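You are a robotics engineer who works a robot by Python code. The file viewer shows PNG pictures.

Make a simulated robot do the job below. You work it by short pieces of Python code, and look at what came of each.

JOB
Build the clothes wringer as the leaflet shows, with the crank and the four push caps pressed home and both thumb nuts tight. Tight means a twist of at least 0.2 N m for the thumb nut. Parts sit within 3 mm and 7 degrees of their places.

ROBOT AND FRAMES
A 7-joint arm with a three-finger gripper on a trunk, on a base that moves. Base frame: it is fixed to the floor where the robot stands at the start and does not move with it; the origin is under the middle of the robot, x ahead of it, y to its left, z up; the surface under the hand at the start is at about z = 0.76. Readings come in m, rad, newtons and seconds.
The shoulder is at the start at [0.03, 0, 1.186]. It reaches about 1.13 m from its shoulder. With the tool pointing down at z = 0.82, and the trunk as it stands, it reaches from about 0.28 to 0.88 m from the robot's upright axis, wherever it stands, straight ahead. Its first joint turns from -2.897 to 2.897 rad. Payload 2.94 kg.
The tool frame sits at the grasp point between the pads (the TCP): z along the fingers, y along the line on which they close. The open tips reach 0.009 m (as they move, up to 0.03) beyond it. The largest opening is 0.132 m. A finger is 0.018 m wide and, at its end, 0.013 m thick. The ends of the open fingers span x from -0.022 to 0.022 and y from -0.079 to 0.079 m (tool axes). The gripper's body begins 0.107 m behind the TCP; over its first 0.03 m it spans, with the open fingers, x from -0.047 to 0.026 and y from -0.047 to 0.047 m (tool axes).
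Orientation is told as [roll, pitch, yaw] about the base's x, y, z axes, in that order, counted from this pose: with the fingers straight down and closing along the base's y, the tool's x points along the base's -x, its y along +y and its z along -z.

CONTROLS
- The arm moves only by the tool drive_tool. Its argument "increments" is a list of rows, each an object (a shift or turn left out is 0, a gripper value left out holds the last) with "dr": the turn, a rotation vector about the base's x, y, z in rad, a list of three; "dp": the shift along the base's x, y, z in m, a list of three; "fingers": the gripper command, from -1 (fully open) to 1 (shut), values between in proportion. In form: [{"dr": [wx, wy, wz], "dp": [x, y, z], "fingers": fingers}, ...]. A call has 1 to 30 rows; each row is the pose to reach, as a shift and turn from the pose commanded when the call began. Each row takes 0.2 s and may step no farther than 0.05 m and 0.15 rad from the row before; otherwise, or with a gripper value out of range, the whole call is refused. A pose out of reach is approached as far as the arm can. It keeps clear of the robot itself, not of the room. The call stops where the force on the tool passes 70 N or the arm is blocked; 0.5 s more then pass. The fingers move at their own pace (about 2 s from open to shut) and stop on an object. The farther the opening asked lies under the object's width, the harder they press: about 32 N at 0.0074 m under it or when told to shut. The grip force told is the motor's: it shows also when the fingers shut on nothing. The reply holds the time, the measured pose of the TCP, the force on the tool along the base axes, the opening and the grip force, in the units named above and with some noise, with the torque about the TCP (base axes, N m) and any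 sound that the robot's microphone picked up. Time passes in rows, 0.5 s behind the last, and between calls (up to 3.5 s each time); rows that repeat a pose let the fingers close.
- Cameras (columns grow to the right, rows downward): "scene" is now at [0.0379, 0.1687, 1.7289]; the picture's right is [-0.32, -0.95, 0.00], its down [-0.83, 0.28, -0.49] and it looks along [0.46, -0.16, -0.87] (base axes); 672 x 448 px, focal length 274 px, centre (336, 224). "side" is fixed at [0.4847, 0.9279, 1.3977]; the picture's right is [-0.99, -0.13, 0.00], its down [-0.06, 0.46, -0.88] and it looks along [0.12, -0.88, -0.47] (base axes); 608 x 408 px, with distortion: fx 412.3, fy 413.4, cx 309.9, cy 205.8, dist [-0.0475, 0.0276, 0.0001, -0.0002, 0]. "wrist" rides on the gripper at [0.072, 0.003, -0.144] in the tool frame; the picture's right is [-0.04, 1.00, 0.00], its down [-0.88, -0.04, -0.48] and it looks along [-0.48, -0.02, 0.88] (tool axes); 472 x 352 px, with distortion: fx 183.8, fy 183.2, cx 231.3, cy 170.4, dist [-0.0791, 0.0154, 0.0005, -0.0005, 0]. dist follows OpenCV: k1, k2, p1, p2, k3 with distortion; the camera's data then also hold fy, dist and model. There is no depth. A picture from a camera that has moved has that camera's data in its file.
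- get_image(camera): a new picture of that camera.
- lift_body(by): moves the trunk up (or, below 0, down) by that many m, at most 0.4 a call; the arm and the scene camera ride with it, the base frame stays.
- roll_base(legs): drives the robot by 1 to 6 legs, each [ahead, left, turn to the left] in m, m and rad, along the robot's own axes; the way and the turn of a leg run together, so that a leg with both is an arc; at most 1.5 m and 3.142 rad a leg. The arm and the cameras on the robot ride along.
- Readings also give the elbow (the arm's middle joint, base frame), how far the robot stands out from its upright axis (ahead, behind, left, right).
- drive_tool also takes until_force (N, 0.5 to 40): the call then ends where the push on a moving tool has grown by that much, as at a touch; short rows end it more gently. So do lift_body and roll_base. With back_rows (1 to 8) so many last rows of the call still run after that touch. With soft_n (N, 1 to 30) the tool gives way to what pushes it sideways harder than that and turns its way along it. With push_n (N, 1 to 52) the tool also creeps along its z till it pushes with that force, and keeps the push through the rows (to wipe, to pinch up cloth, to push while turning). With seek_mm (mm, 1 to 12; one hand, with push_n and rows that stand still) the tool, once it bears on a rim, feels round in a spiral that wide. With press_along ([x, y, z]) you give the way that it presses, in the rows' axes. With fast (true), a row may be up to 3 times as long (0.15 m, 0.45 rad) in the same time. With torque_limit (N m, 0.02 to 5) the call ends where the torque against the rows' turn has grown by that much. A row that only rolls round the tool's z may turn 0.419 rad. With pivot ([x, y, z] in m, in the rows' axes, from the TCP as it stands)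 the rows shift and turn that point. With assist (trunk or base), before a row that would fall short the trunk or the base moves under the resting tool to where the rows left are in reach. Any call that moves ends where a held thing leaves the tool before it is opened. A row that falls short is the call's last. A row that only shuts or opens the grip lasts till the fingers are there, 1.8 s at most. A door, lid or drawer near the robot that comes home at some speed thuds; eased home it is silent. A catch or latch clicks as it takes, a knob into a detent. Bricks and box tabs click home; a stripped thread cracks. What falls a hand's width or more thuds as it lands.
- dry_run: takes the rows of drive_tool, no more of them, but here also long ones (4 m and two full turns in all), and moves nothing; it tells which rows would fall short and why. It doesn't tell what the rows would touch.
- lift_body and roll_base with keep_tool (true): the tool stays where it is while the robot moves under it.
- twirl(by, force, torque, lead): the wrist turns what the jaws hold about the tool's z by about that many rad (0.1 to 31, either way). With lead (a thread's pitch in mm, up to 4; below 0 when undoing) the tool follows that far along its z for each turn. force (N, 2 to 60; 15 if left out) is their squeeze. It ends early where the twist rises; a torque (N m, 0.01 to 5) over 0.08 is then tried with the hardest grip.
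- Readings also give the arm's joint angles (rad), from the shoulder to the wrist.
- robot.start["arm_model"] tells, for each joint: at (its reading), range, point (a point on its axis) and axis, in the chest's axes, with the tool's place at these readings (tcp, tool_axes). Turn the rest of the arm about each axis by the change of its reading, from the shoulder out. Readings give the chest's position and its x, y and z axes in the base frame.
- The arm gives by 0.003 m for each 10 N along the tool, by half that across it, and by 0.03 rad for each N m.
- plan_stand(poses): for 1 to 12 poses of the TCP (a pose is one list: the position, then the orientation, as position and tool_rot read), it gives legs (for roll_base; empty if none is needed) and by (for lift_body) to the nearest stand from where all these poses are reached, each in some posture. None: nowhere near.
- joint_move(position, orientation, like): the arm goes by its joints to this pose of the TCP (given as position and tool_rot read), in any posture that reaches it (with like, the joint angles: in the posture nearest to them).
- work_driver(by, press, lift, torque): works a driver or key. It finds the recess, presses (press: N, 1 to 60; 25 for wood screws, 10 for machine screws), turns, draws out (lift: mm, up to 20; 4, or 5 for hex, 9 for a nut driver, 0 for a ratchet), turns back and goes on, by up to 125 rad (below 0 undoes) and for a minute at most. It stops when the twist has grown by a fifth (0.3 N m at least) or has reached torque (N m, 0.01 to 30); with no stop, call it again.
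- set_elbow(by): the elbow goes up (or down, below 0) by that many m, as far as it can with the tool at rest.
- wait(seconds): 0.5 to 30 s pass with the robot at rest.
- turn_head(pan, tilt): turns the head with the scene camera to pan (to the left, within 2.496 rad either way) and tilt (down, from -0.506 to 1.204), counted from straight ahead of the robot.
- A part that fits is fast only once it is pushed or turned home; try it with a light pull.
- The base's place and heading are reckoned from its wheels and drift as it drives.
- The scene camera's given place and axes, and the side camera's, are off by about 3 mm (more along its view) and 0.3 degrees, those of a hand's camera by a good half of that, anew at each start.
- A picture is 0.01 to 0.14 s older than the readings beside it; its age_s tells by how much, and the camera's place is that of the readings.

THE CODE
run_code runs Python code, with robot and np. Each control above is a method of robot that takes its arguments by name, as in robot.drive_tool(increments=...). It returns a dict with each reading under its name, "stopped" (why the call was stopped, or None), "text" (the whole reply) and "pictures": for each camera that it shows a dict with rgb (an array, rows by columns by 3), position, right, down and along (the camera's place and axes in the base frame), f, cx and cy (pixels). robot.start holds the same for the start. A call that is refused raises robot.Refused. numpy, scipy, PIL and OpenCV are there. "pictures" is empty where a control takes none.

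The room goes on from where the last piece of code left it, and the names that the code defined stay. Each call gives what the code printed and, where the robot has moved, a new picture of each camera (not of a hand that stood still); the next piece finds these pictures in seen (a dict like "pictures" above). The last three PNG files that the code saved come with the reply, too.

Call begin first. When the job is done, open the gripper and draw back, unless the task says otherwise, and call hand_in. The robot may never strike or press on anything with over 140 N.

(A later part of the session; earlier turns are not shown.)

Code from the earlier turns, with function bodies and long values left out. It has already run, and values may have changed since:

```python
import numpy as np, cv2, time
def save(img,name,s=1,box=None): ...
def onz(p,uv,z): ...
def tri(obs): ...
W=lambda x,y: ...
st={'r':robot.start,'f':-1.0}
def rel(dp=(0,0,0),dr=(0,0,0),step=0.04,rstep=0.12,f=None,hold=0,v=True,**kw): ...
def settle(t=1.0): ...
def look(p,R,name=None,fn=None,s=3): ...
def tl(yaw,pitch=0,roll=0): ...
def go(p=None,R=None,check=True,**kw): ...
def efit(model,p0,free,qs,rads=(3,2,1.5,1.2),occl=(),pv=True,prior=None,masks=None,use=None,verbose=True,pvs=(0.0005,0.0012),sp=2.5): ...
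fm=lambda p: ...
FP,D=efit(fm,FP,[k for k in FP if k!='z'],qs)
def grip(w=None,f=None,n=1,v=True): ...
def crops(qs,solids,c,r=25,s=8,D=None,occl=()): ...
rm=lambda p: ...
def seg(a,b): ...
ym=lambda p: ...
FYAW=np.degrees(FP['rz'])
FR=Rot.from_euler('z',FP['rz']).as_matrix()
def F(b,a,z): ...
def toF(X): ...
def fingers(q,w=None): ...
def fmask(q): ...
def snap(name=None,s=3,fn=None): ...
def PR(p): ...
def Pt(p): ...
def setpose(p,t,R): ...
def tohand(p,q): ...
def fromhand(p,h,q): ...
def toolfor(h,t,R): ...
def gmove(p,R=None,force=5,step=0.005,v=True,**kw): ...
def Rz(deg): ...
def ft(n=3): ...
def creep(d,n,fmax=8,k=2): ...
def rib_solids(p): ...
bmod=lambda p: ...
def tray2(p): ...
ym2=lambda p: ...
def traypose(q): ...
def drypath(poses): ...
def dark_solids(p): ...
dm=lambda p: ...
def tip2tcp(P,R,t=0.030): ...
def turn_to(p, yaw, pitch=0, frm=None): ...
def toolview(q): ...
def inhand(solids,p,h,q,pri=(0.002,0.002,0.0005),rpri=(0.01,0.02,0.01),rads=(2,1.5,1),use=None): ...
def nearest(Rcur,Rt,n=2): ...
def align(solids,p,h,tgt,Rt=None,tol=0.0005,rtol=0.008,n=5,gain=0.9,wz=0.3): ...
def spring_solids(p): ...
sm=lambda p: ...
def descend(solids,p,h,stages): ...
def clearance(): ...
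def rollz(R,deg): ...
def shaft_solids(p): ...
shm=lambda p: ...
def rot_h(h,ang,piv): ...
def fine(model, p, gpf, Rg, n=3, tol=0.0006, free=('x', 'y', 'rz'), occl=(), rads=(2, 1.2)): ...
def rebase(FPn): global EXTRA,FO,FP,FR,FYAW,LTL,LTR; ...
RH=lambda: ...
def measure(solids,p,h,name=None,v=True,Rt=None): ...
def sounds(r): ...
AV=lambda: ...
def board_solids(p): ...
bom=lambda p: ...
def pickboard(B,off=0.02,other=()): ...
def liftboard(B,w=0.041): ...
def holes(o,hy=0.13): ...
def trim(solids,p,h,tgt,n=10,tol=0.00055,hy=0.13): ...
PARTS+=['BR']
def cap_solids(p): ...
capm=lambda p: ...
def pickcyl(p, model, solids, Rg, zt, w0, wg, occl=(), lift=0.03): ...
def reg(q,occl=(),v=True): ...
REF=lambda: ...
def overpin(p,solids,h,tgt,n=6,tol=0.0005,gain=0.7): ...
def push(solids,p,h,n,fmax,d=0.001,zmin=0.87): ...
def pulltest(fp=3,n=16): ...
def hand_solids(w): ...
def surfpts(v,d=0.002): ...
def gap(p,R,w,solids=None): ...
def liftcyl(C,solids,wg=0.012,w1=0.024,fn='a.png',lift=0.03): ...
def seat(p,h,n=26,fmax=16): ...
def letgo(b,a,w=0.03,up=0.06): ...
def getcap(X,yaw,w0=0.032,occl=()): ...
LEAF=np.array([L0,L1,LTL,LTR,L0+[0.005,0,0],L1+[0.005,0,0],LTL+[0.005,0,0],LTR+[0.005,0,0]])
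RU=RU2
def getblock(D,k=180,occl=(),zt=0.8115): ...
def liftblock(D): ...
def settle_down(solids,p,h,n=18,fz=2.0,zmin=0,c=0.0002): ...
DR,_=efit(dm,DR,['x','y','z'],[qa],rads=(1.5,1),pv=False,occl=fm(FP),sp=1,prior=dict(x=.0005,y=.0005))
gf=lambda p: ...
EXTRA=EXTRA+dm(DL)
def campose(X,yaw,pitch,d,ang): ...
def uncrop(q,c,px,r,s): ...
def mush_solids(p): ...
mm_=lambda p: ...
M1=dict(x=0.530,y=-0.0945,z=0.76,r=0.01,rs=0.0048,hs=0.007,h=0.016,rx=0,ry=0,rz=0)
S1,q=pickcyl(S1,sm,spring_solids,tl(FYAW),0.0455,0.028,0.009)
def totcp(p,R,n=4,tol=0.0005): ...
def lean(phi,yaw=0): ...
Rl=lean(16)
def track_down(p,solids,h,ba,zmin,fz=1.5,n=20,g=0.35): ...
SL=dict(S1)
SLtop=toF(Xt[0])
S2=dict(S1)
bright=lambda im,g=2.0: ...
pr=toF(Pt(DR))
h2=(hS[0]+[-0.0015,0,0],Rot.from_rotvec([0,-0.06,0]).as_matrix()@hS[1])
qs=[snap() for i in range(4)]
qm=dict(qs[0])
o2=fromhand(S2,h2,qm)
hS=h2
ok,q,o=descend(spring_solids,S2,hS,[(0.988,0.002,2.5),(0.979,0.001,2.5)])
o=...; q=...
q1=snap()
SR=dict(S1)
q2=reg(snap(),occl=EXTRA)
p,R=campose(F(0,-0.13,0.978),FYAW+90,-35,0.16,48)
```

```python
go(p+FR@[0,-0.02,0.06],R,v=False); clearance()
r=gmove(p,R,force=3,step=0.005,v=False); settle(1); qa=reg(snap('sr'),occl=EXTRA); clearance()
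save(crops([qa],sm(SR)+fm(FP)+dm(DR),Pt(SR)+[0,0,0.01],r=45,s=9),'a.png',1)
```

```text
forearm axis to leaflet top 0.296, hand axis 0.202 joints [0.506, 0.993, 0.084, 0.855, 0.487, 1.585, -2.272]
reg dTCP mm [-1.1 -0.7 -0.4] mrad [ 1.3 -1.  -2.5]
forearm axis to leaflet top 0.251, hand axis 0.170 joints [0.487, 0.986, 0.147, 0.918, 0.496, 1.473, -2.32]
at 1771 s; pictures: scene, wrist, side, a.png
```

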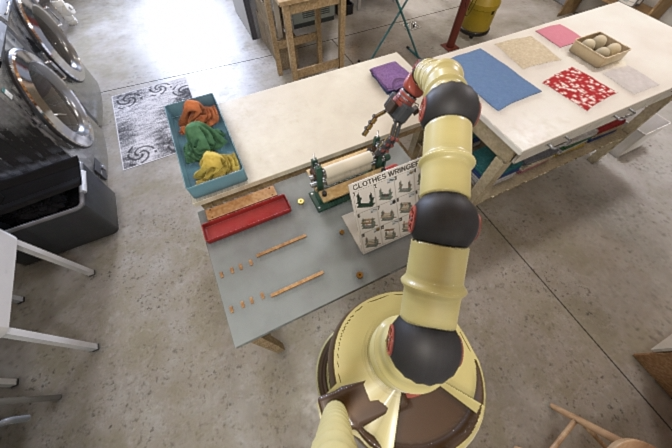

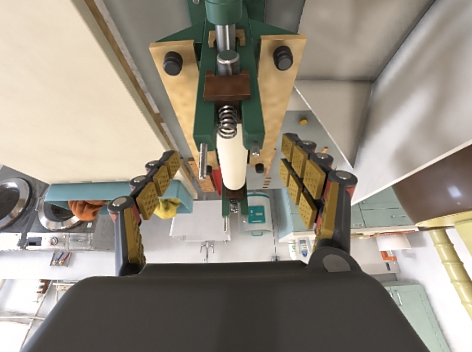

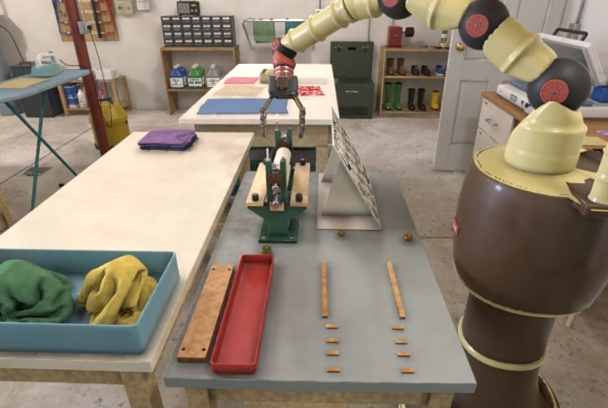

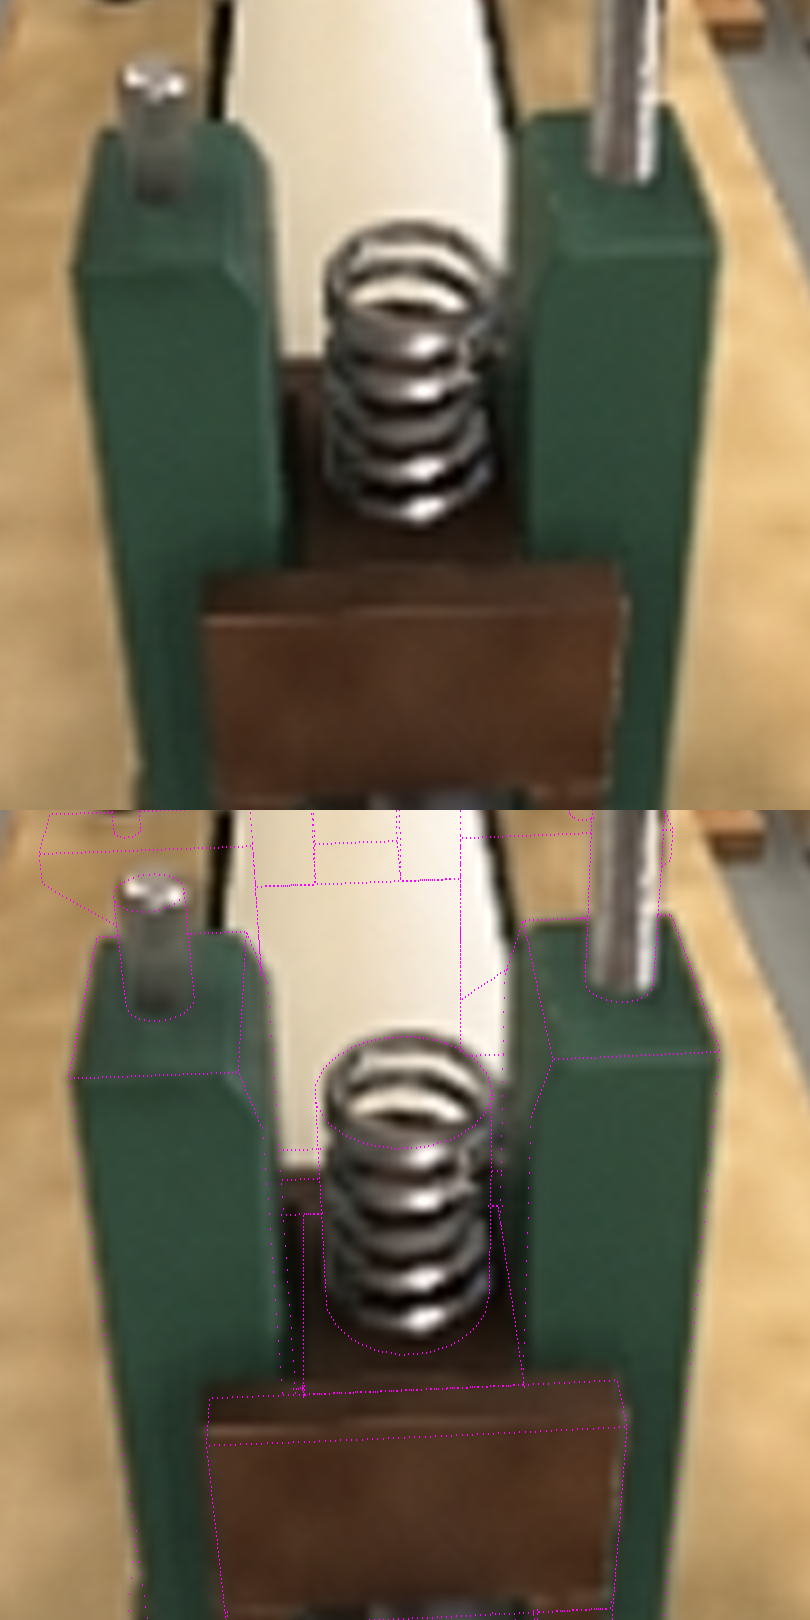

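```python
DR2,_=efit(dm,DR,['x','y','z','rz','rx'],[qa,q2,reg(q1,occl=EXTRA)],rads=(2.5,1.5,1),pv=False,occl=fm(FP)+sm(SR)+rm(RU),sp=1,prior=dict(x=.002,y=.002,rx=0.03,rz=0.03)); print(toF(Pt(DR2)))
Xt=tri([(qa,uncrop(qa,Pt(SR)+[0,0,0.01],(412,282),45,9)),(q2,uncrop(q2,Pt(SR)+[0,0,0.015],(322,299),40,8))]); print(toF(Xt[0]),Xt[1])
SRtop=toF(Xt[0])
save(crops([qa,q2],dm(DR2)+fm(FP),Pt(SR)+[0,0,-0.01],r=50,s=8),'a.png',1)
```

```text
reg dTCP mm [-1.  -0.  -0.8] mrad [ 0.   0.7 -3.3]
x=0.7400(0.2) y=-0.3151(0.3) z=0.9317(0.3) rz=-3.0285(8.6) rx=0.0036(7.6) n [317, 87, 39]
[ 0.001  -0.1295  0.9317]
[ 0.0018 -0.1287  0.988 ] [array([ 0.1, -0.1]), array([0. , 0.1])]
at 1771 s; pictures: a.png
```

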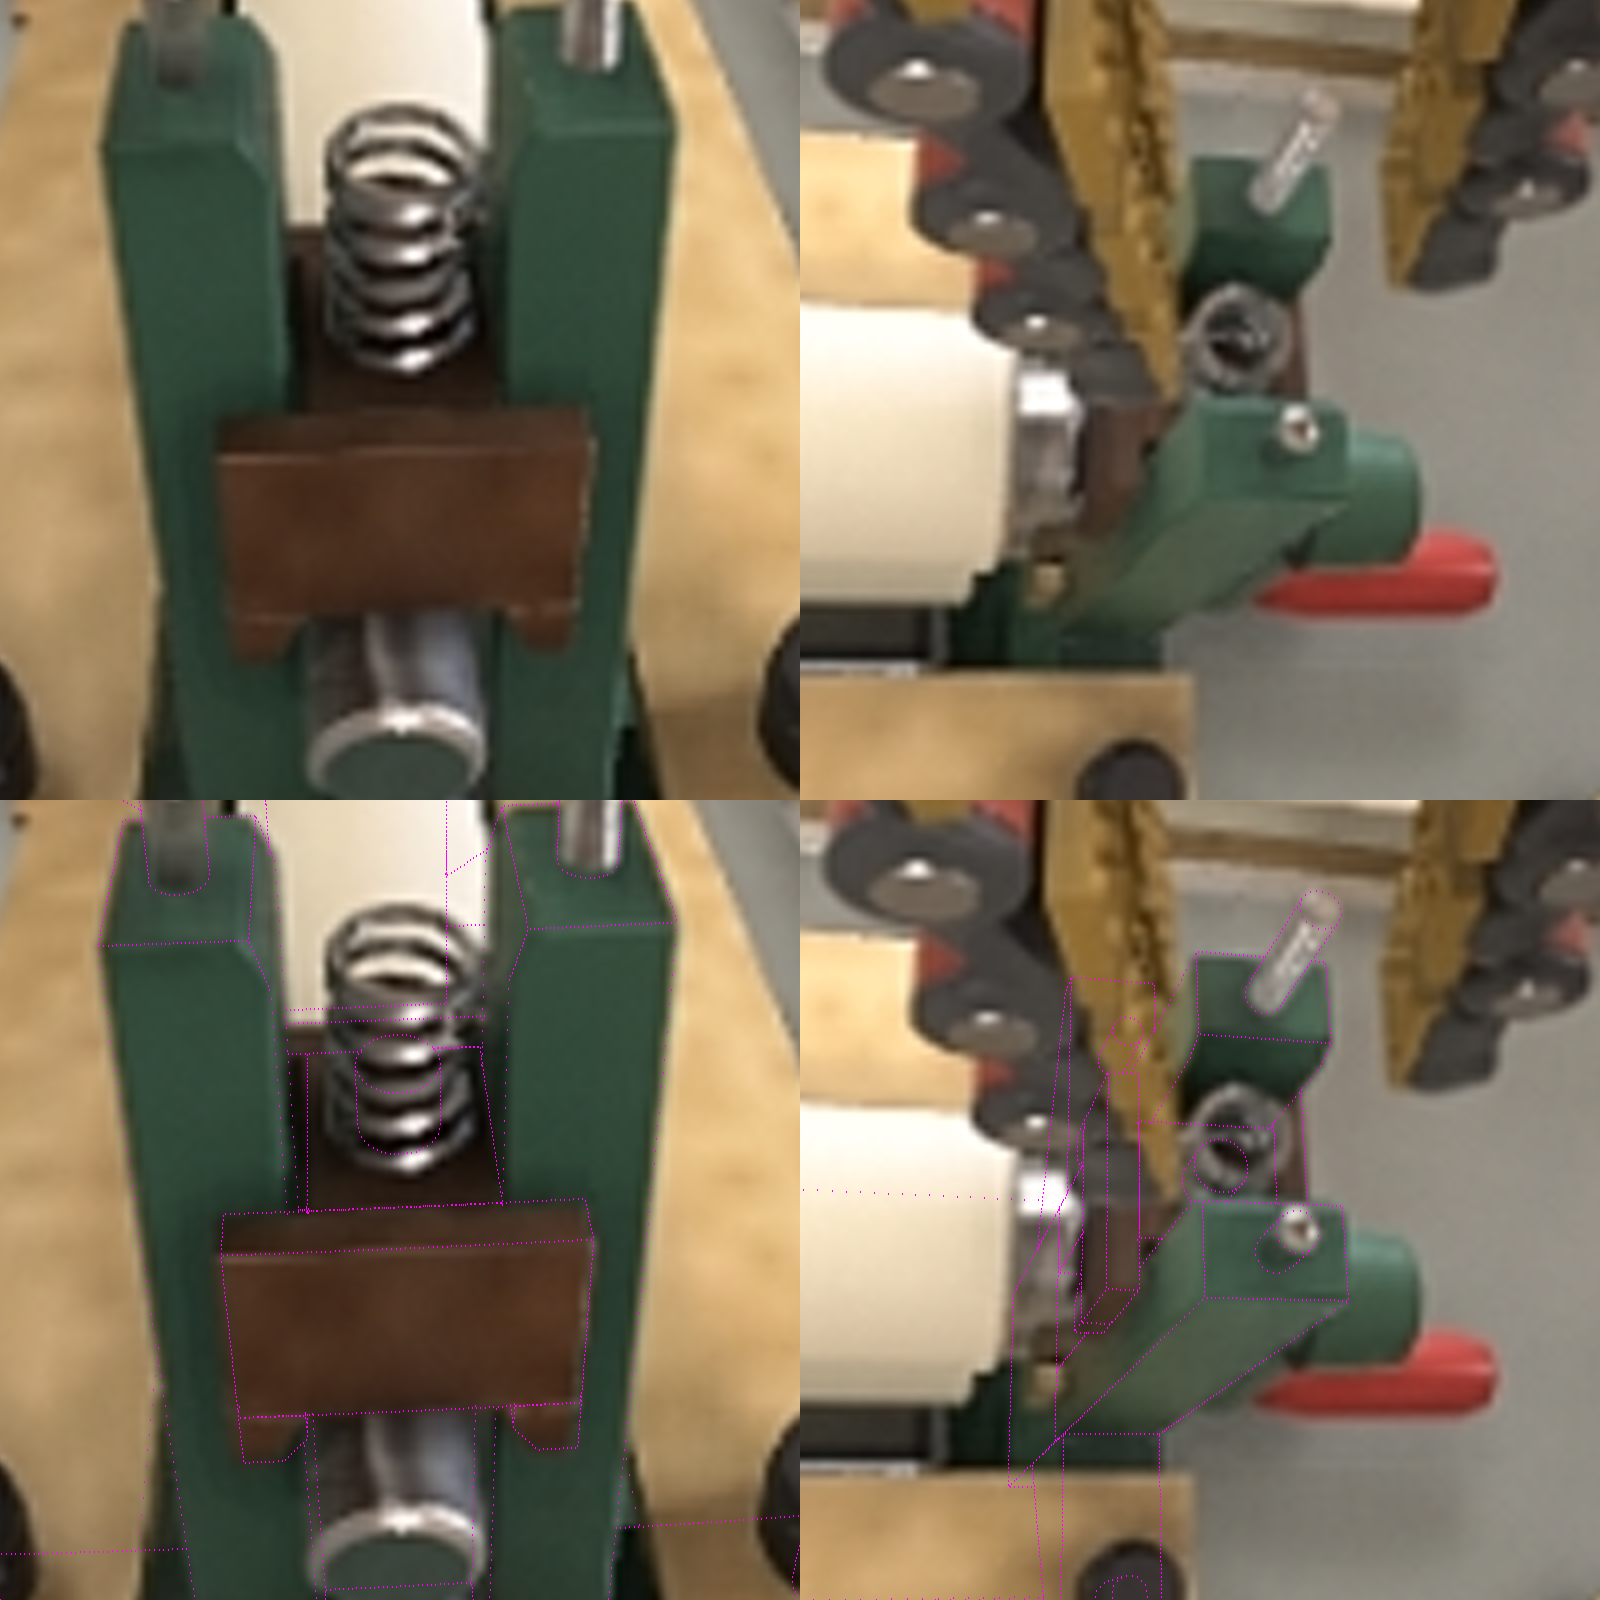

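```python
DR=DR2
SL.update(zip('xyz',F(SLtop[0],SLtop[1],0.9648))); SR.update(zip('xyz',F(SRtop[0]-0.0002,SRtop[1],0.9648)))
PARTS+=['SL','SR']
go(p+FR@[0,-0.02,0.07],R,v=False)
grip(0.032,v=False)
go(F(-0.05,-0.28,1.06),tl(FYAW+90),v=False)
q1=look(F(-0.06,-0.29,0.92),tl(FYAW+90),'m2','a.png'); clearance()
```

```text
forearm axis to leaflet top 0.189, hand axis 0.098 joints [0.565, 0.902, 0.265, 1.011, 0.0, 0.955, -2.251]
at 1777 s; pictures: scene, wrist, side, a.png
```

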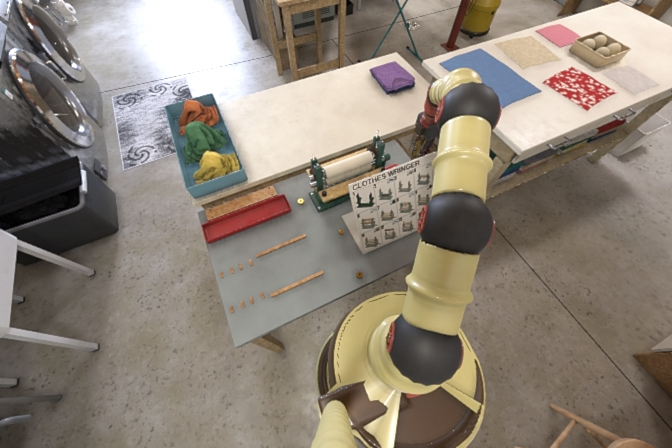

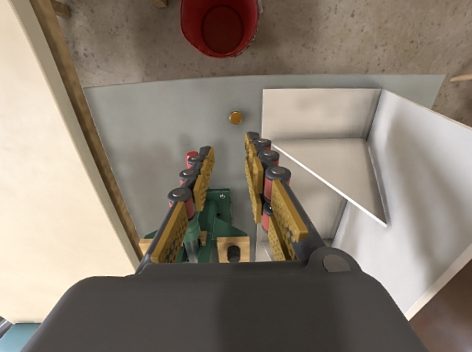

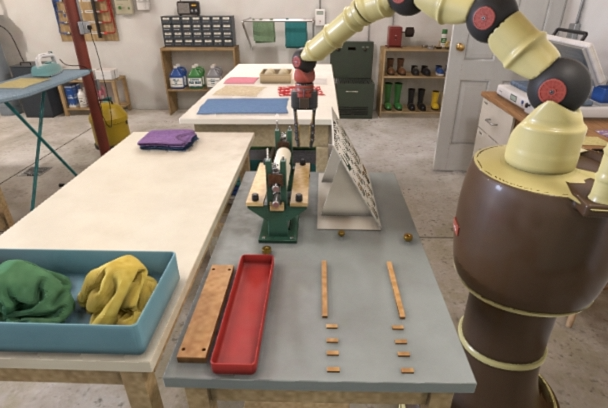

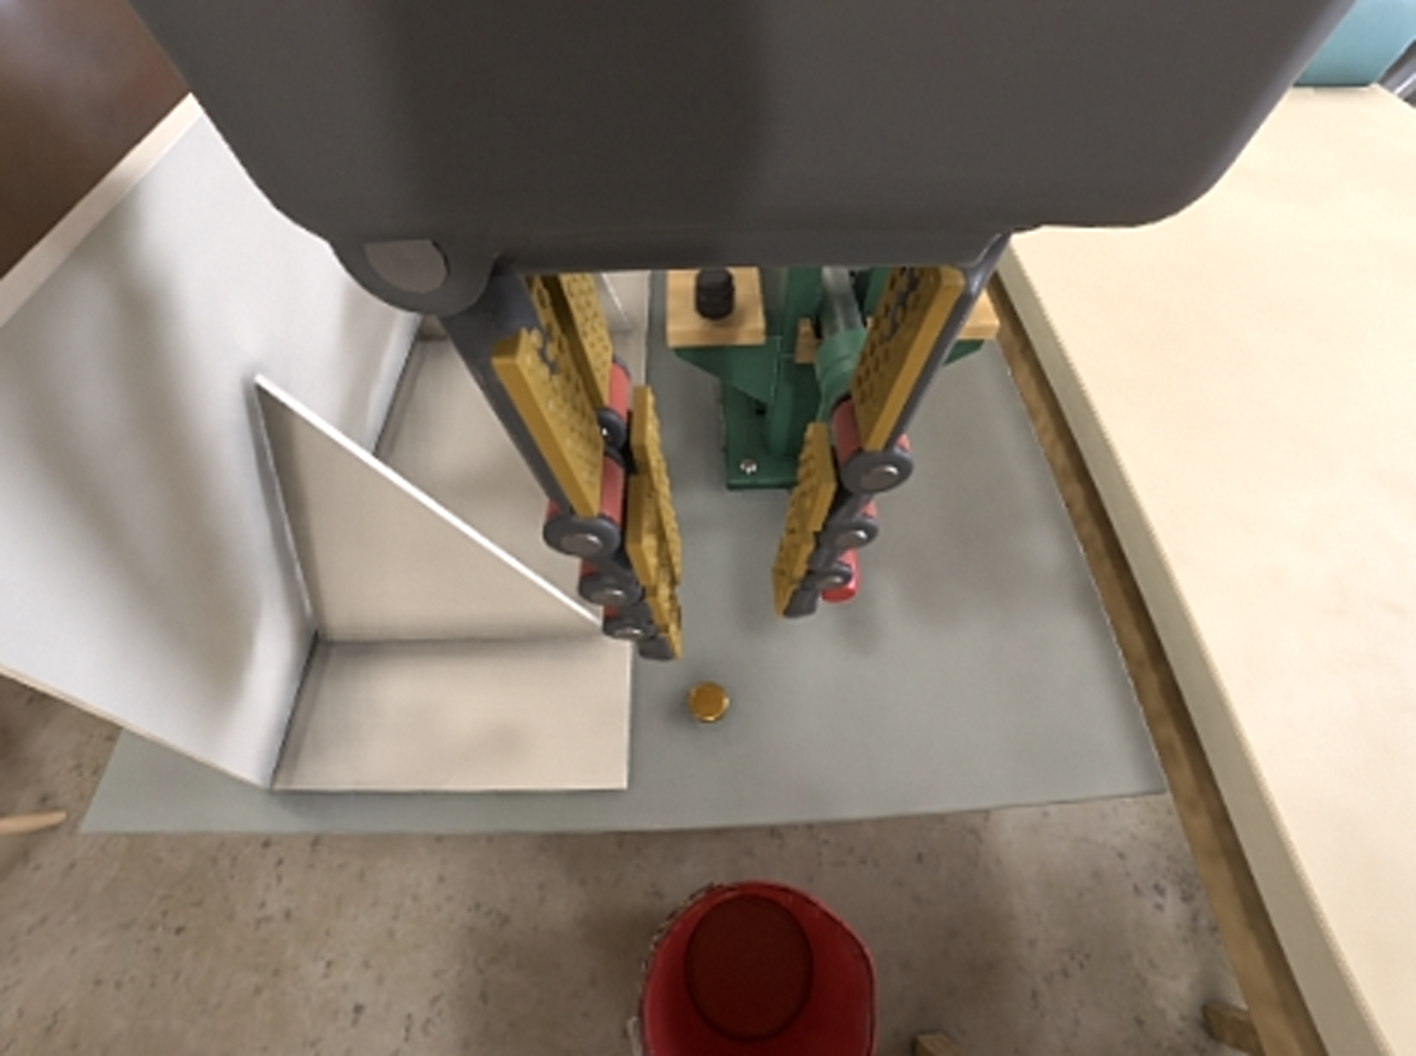

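```python
MUSH=dict(M1); MUSH.update(r=0.0099,hs=0.0065,h=0.0140,rs=0.0045)
X=onz(q1,W(708,701),0.773); M2=dict(MUSH); M2.update(x=X[0],y=X[1]); print(toF(X))
Rg=tl(FYAW+90)
r=gmove([X[0],X[1],0.85],Rg,force=3,step=0.005,v=False); assert not r['stopped']; clearance()
settle(); qh=snap()
M2,q=pickcyl(M2,mm_,mush_solids,Rg,0.0365,0.032,0.012); clearance(); print(q['tcp']-Pt(M2))
M2f,D=efit(mm_,M2,['x','y','h','hs','r'],[q1,qh,q],rads=(1.5,1),sp=1)
save(crops([qh,q],mm_(M2),Pt(M2)+[0,0,0.01],r=25,s=12),'b.png',1)
```

```text
[-0.0692 -0.3     0.773 ]
forearm axis to leaflet top 0.125, hand axis 0.088 joints [0.588, 0.997, 0.288, 0.969, 0.002, 0.881, -2.265]
err mm [  1.5   2.3 -32. ] mrad [-0. -0.  6.]
err mm [-0.4 -0.3 -0.9] mrad [-1. -0.  6.]
err mm [ -0.5  -0.3 -22.9] mrad [-1. -0.  6.]
err mm [0.8 0.2 1. ] mrad [-1. -0.  6.]
err mm [ 0.6 -0.  -0.1] mrad [-1.  1.  6.]
forearm axis to leaflet top 0.088, hand axis 0.089 joints [0.583, 1.084, 0.297, 0.92, 0.002, 0.836, -2.26]
[-0.0006  0.      0.0366]
x=0.6905(0.4) y=-0.4926(1.0) h=0.0139(2.7) hs=0.0077(2.8) r=0.0098(0.2) n [37, 47, 74]
at 1793 s; pictures: scene, wrist, side, b.png
```

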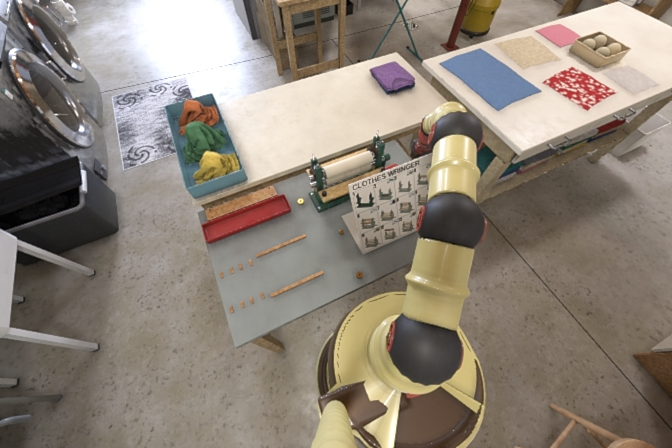

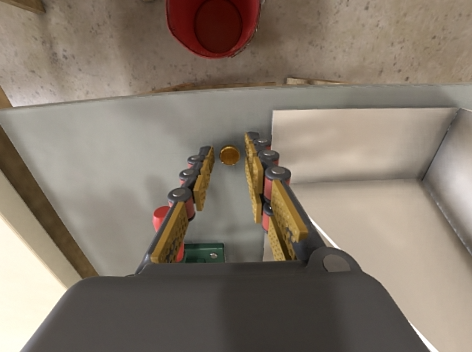

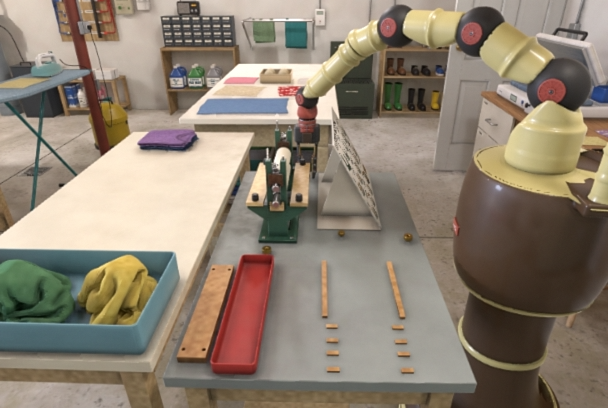

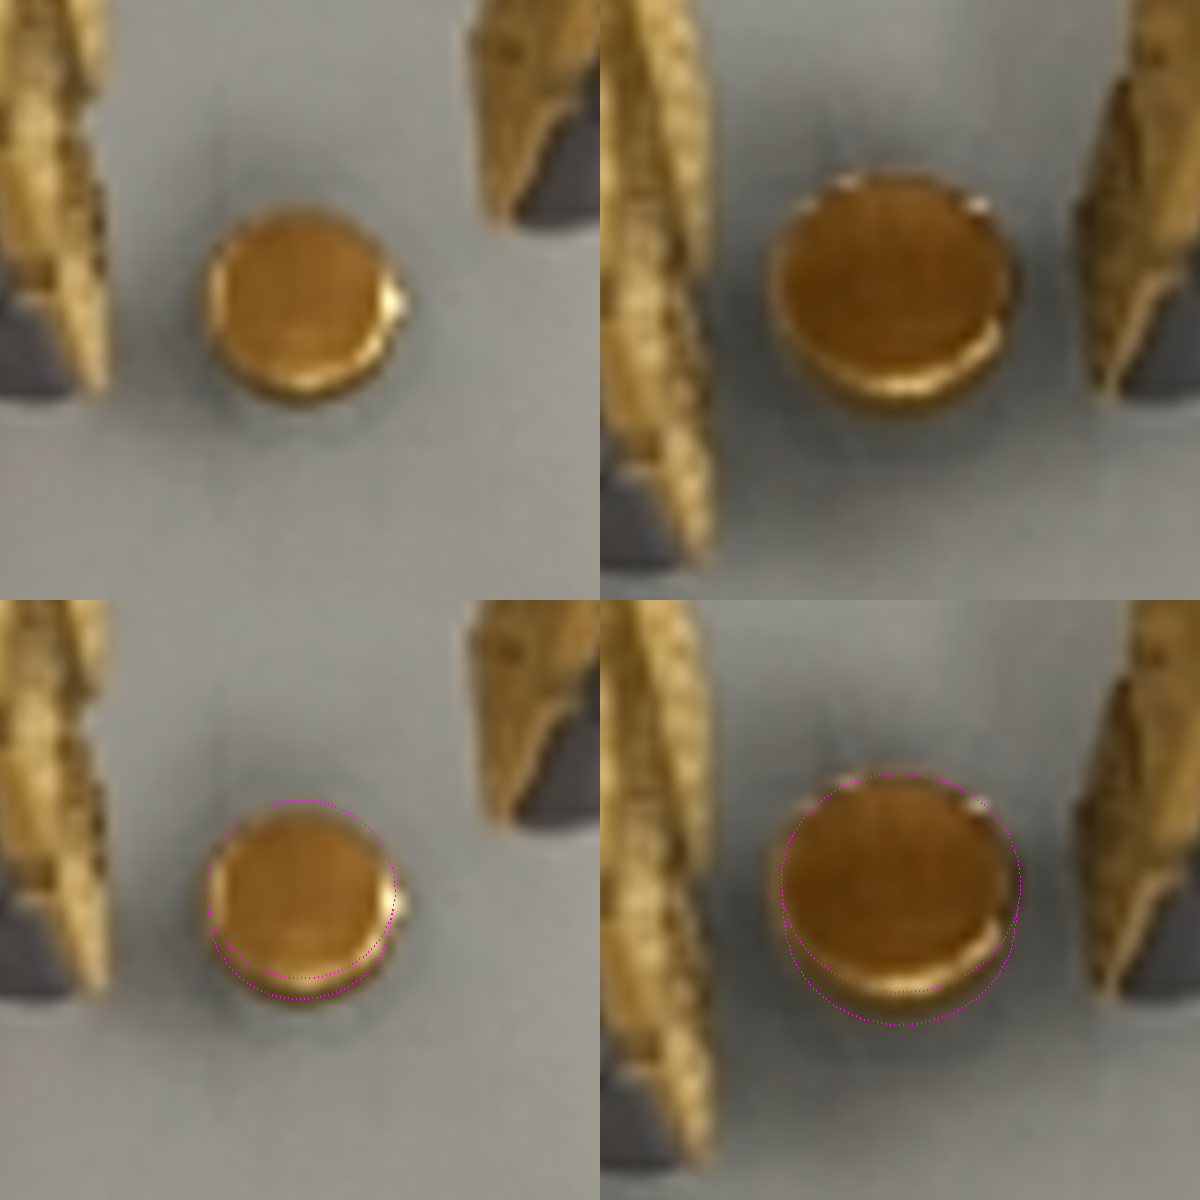

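```python
hM=liftcyl(M2,mush_solids,wg=0.0135,lift=0.01); print(hM)
```

```text
p [ 0.6898 -0.4934  0.7963] rpy [ 0.004 -0.003  1.68 ] F [-0.2, 0.1, 0.2] T [-0.02, 0.03, 0.01] w 0.0189 18.7 stop: None ['mean force: [-0.16, -0.24, 0.0]', "joints allow a turn about the tool's z of: [5.236, -0.698]"]
[-0.0002 -0.001   0.0364]
x=0.0000(0.3) y=-0.0000(0.4) z=0.0363(0.5) rx=0.0008(9.9) ry=0.0029(18.0) rz=-0.0000(1.0) n [19]
w 0.0189
(array([ 0.    , -0.    ,  0.0363]), array([[-1.    ,  0.    , -0.0029],
       [-0.    ,  1.    ,  0.0008],
       [ 0.0029,  0.0008, -1.    ]]))
at 1798 s; pictures: scene, wrist, side, a.png
```

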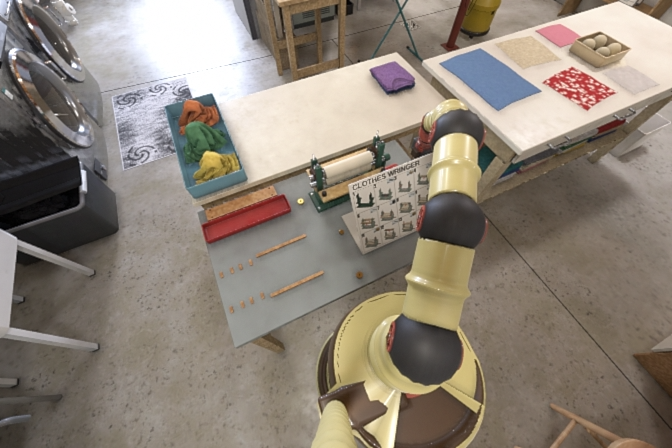

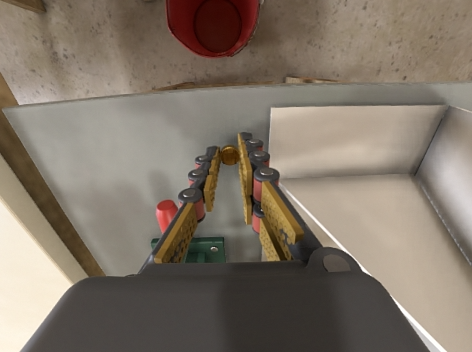

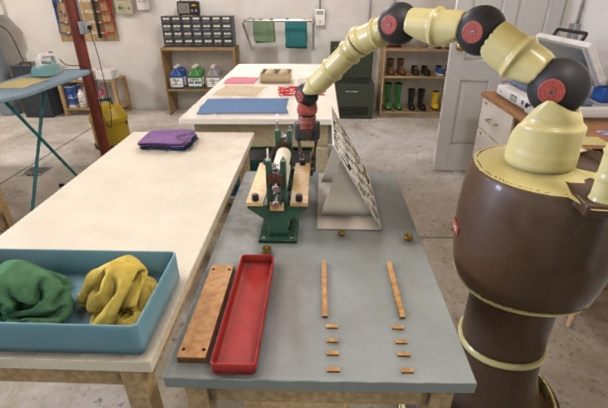

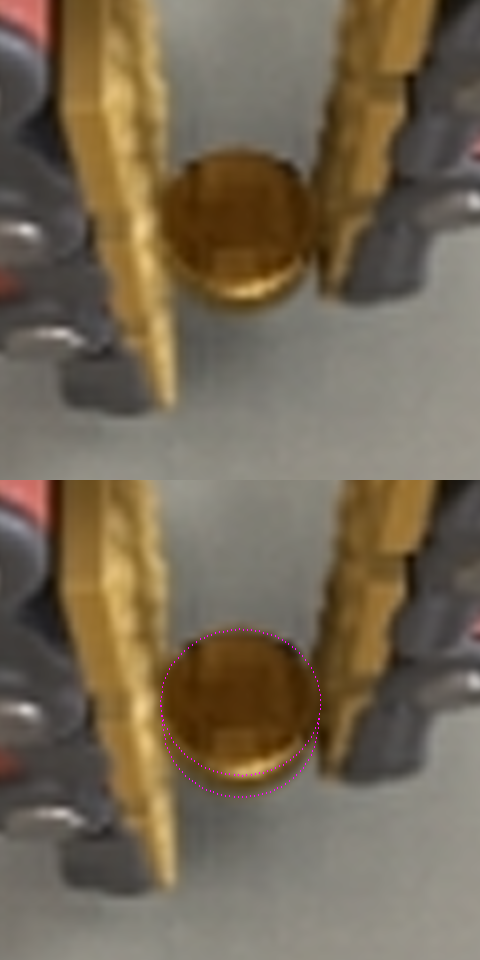

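```python
hM=(np.array([0.0,0.0001,0.0363]),np.diag([-1.,1,-1]))
go([M2['x'],M2['y'],0.86],tl(FYAW+90),v=False)
go(F(-0.05,-0.28,1.06),tl(FYAW+90),v=False)
go(F(-0.03,-0.20,1.11),tl(FYAW+20),v=False)
Rl=lean(12)
tg=[0.0010,SRtop[1]]
go(F(tg[0],tg[1]+0.002,1.055)-Rl@hM[0],Rl,v=False)
qa,o1=measure(mush_solids,M2,hM)
q,o=overpin(M2,mush_solids,hM,[tg[0],tg[1]+0.002,1.008],n=2,tol=0.001)
save(np.hstack([crops([qa],mm_(o1)+fm(FP)+sm(SR),Pt(SR)+[0,0,0.025],r=35,s=9),crops([q],mm_(o)+fm(FP)+sm(SR),Pt(SR)+[0,0,0.025],r=35,s=9)]),'a.png',1)
```

```text
obj in frame [ 0.0022 -0.1278  1.0533] rot mrad [-212.   -3.   -3.] F [-0.1 -0.1 -0.1] T [-0.04  0.01 -0.03]
obj in frame [ 0.0022 -0.1278  1.0533] rot mrad [-212.   -3.   -3.] F [-0.1  0.  -0.4] T [ 0.02 -0.02 -0.02]
obj in frame [-0.     -0.1271  1.0092] rot mrad [-221.    2.   -3.] F [ 0.1  0.3 -0. ] T [-0.04 -0.03 -0.02]
obj in frame [ 0.0004 -0.1277  1.0079] rot mrad [-221.    2.   -2.] F [ 0.  -0.  -0.5] T [ 0.01 -0.   -0.03]
at 1812 s; pictures: scene, wrist, side, a.png
```

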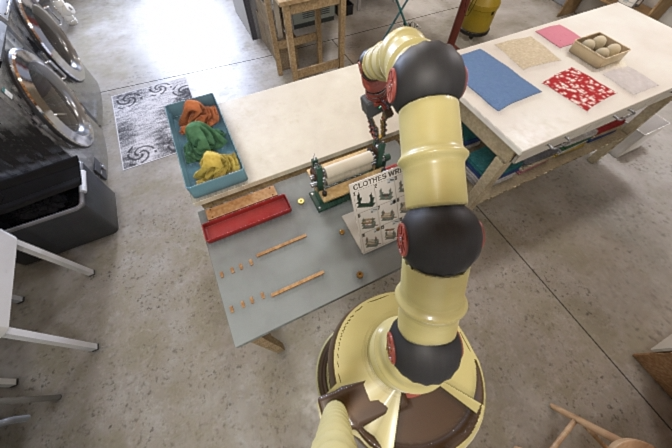

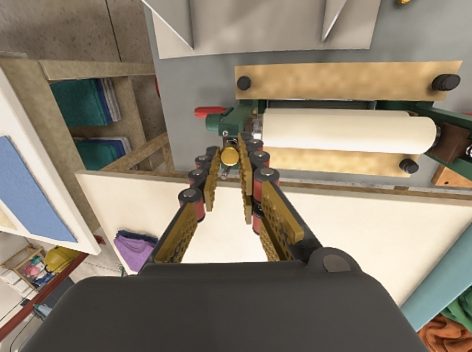

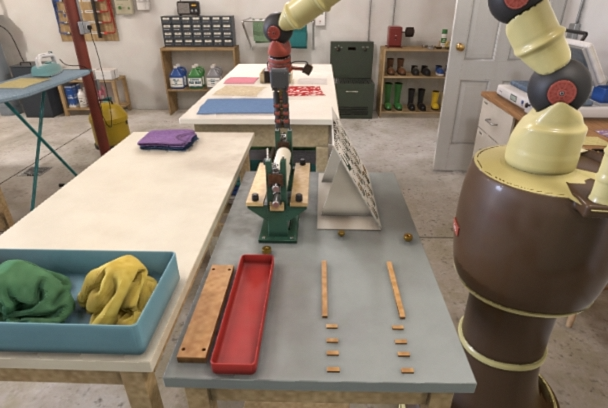

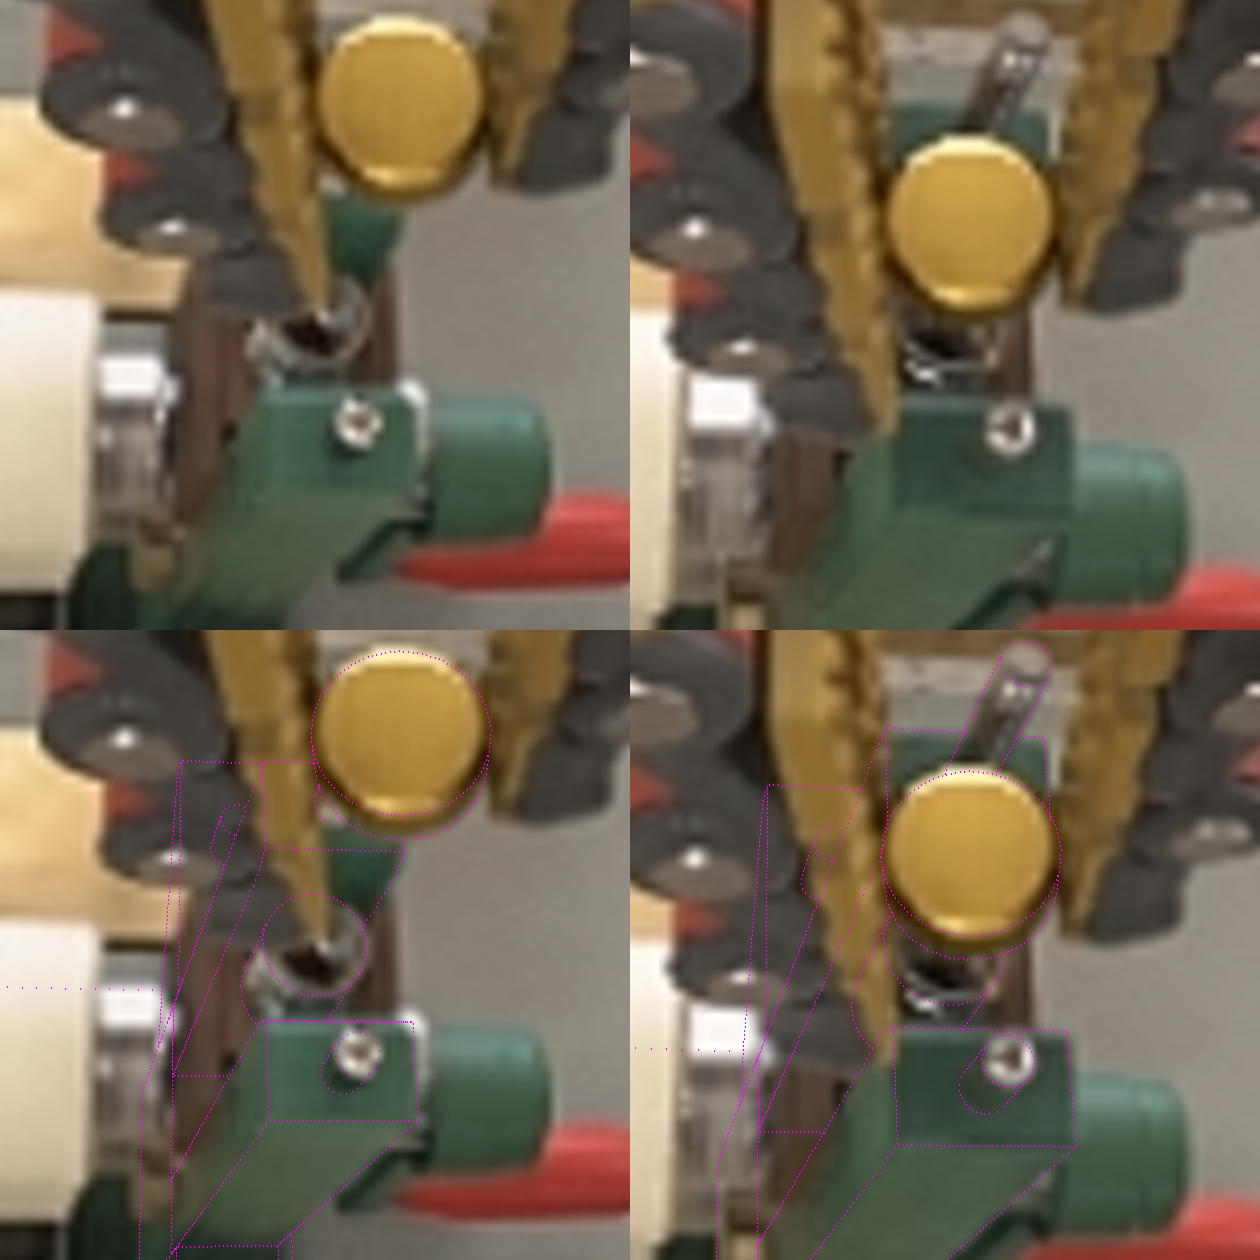

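```python
hM=(np.array([-0.0003,0.0001,0.0363]),np.diag([-1.,1,-1]))
q,o=overpin(M2,mush_solids,hM,[tg[0],tg[1]+0.001,0.999],n=2,tol=0.0007)
q,o=track_down(M2,mush_solids,hM,[tg[0],tg[1]+0.0003],0.9935)
print('--')
q,o=overpin(M2,mush_solids,hM,[tg[0],tg[1],0.9925],n=4,tol=0.0005)
print('--')
q,o=track_down(M2,mush_solids,hM,[tg[0],tg[1]-0.0002],0.9855,fz=1.2)
save(crops([q],mm_(o)+fm(FP)+sm(SR),Pt(SR)+[0,0,0.025],r=35,s=9),'a.png',1)
```

```text
obj in frame [ 0.0008 -0.1277  1.0078] rot mrad [-220.    2.   -2.] F [-0.1  0.1 -0.4] T [-0.02 -0.01 -0.03]
obj in frame [ 0.0003 -0.1272  0.9993] rot mrad [-220.    2.   -3.] F [-0.  -0.  -0.4] T [ 0.01 -0.02  0.01]
obj in frame [ 0.0007 -0.1277  0.999 ] rot mrad [-219.    2.   -3.] F [ 0.1  0.3 -0.3] T [-0.   -0.03 -0.01]
obj in frame [ 0.0009 -0.1281  0.9983] rot mrad [-220.    2.   -3.] F [-0.2 -0.1 -0.3] T [ 0.04 -0.    0.  ]
obj in frame [ 0.0004 -0.1281  0.9972] rot mrad [-219.    2.   -2.] F [ 0.3  0.1 -0.3] T [-0.01 -0.01  0.02]
obj in frame [ 0.0014 -0.1278  0.9952] rot mrad [-220.    2.   -3.] F [ 0.1 -0.2 -0.5] T [-0.02  0.02 -0.02]
obj in frame [ 0.0007 -0.128   0.9941] rot mrad [-218.    2.   -3.] F [ 0.   0.1 -0.2] T [-0.01  0.01  0.01]
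obj in frame [ 0.001  -0.1283  0.9935] rot mrad [-220.    2.   -3.] F [ 0.  -0.  -0.6] T [-0.03  0.01 -0.03]
obj in frame [ 0.0007 -0.1287  0.9924] rot mrad [-220.    3.   -3.] F [ 0.1  0.  -0.3] T [0.   0.   0.02]
--
obj in frame [ 0.0008 -0.1287  0.9926] rot mrad [-221.    3.   -3.] F [ 0.2  0.  -0.7] T [-0.01 -0.03  0.  ]
--
obj in frame [ 0.001  -0.1285  0.9913] rot mrad [-220.    2.   -3.] F [ 0.3  0.3 -0.1] T [ 0.02 -0.   -0.01]
obj in frame [ 0.0004 -0.1285  0.9907] rot mrad [-220.    3.   -3.] F [ 0.   0.  -0.1] T [ 0.04 -0.02  0.  ]
obj in frame [ 0.0008 -0.129   0.9892] rot mrad [-218.    3.   -3.] F [ 0.1  0.2 -0.2] T [0.01 0.01 0.04]
obj in frame [ 0.0009 -0.1292  0.9884] rot mrad [-220.    3.   -3.] F [-0.  -0.1 -0.1] T [ 0.01  0.01 -0.02]
obj in frame [ 0.0004 -0.1291  0.9872] rot mrad [-219.    3.   -3.] F [-0.1  0.1  0.2] T [-0.04  0.    0.  ]
obj in frame [ 0.001  -0.129   0.9859] rot mrad [-219.    3.   -3.] F [-0.1  0.2 -0.1] T [-0.03  0.    0.01]
obj in frame [ 0.0011 -0.1285  0.9852] rot mrad [-220.    5.   -3.] F [-2.5 -0.6  0.3] T [-0.02  0.08 -0.05]
at 1834 s; pictures: scene, wrist, side, a.png
```

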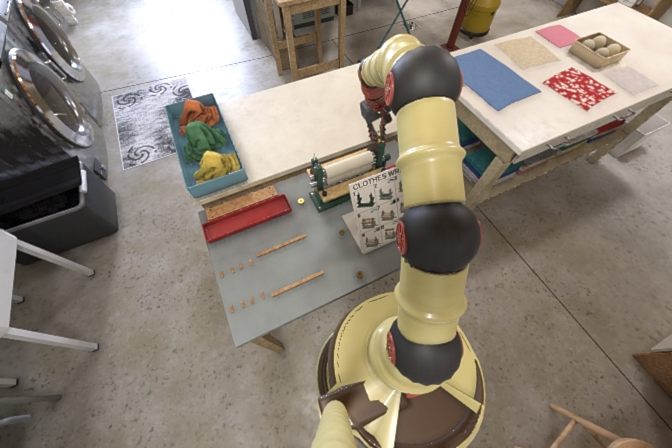

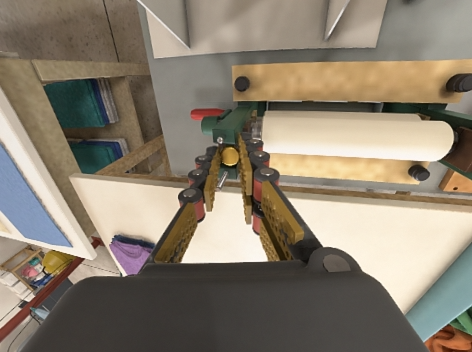

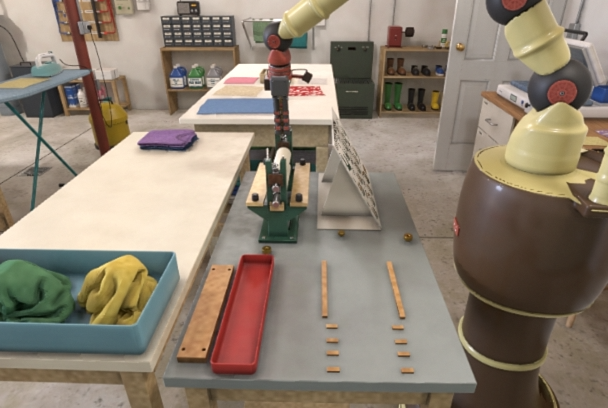

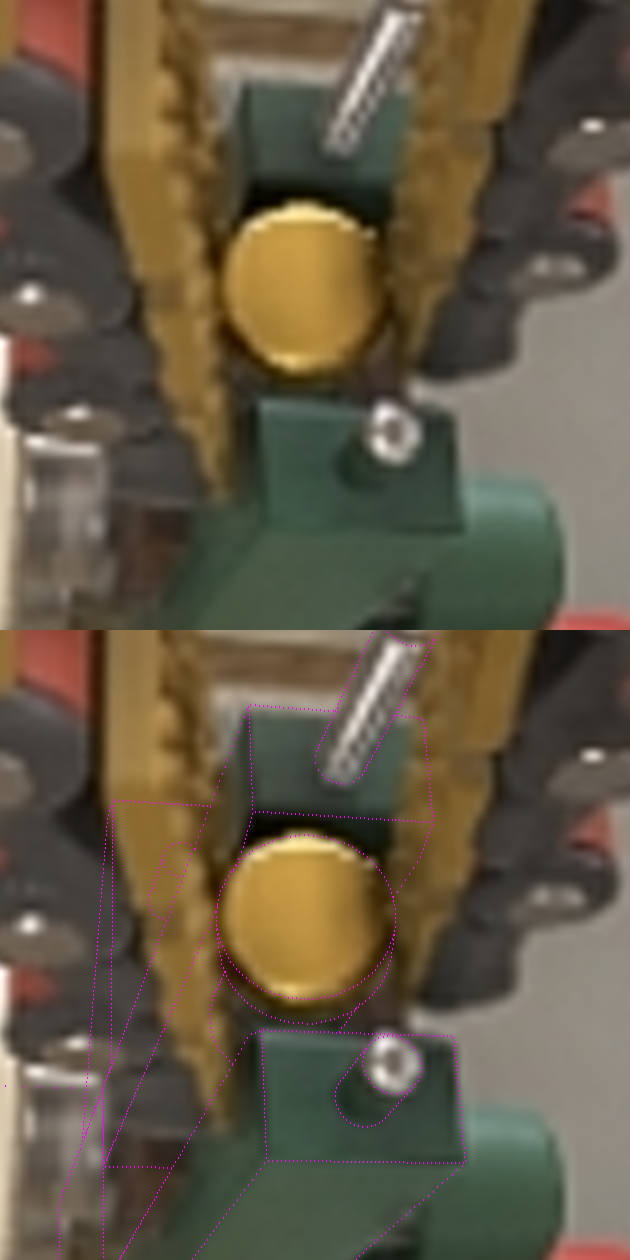

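```python
rel(FR@[-0.0008,0,0],v=False); q,o=measure(mush_solids,M2,hM)
q,o=track_down(M2,mush_solids,hM,[0.0006,tg[1]-0.0002],0.9835,fz=1.0,n=3)
grip(0.022,n=2); grip(0.029,n=2); settle(); q1=snap(); print(ft(1),sounds(st['r']))
MR=dict(MUSH); MR.update(zip('xyz',F(0.001,tg[1],0.9828)))
r=rel(FR@[0,0.002,0.04],step=0.003,until_force=3,v=False)
settle(); q2=reg(snap(),occl=EXTRA)
save(crops([q1,q2],mm_(MR)+fm(FP),Pt(MR)+[0,0,0.01],r=35,s=9),'a.png',1)
```

```text
obj in frame [ 0.0006 -0.1285  0.9853] rot mrad [-219.    2.   -3.] F [-0.1  0.  -0.3] T [-0.01  0.01 -0.01]
obj in frame [ 0.0008 -0.1288  0.9851] rot mrad [-219.    2.   -3.] F [-0.3 -0.1  1.9] T [-0.    0.06  0.03]
p [ 0.7396 -0.3066  1.0209] rpy [-0.22   0.001  0.115] F [0.3, -0.6, -0.3] T [0.01, -0.03, 0.04] w 0.0224 0.2 stop: None ['mean force: [-0.1, -0.32, 1.18]', "joints allow a turn about the tool's z of: [3.142, -2.793]"]
p [ 0.7398 -0.3069  1.0211] rpy [-0.217  0.004  0.115] F [0.1, 1.0, -0.2] T [0.0, 0.04, -0.01] w 0.0294 0.1 stop: None ['mean force: [0.1, 0.08, -0.43]', "joints allow a turn about the tool's z of: [3.142, -2.793]"]
(array([0.0259, 0.3091, 0.34  ]), array([ 0.0199, -0.0023, -0.02  ])) []
reg dTCP mm [-1.3 -0.6 -0.8] mrad [-0.8  0.6 -2.1]
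at 1844 s; pictures: scene, wrist, side, a.png
```

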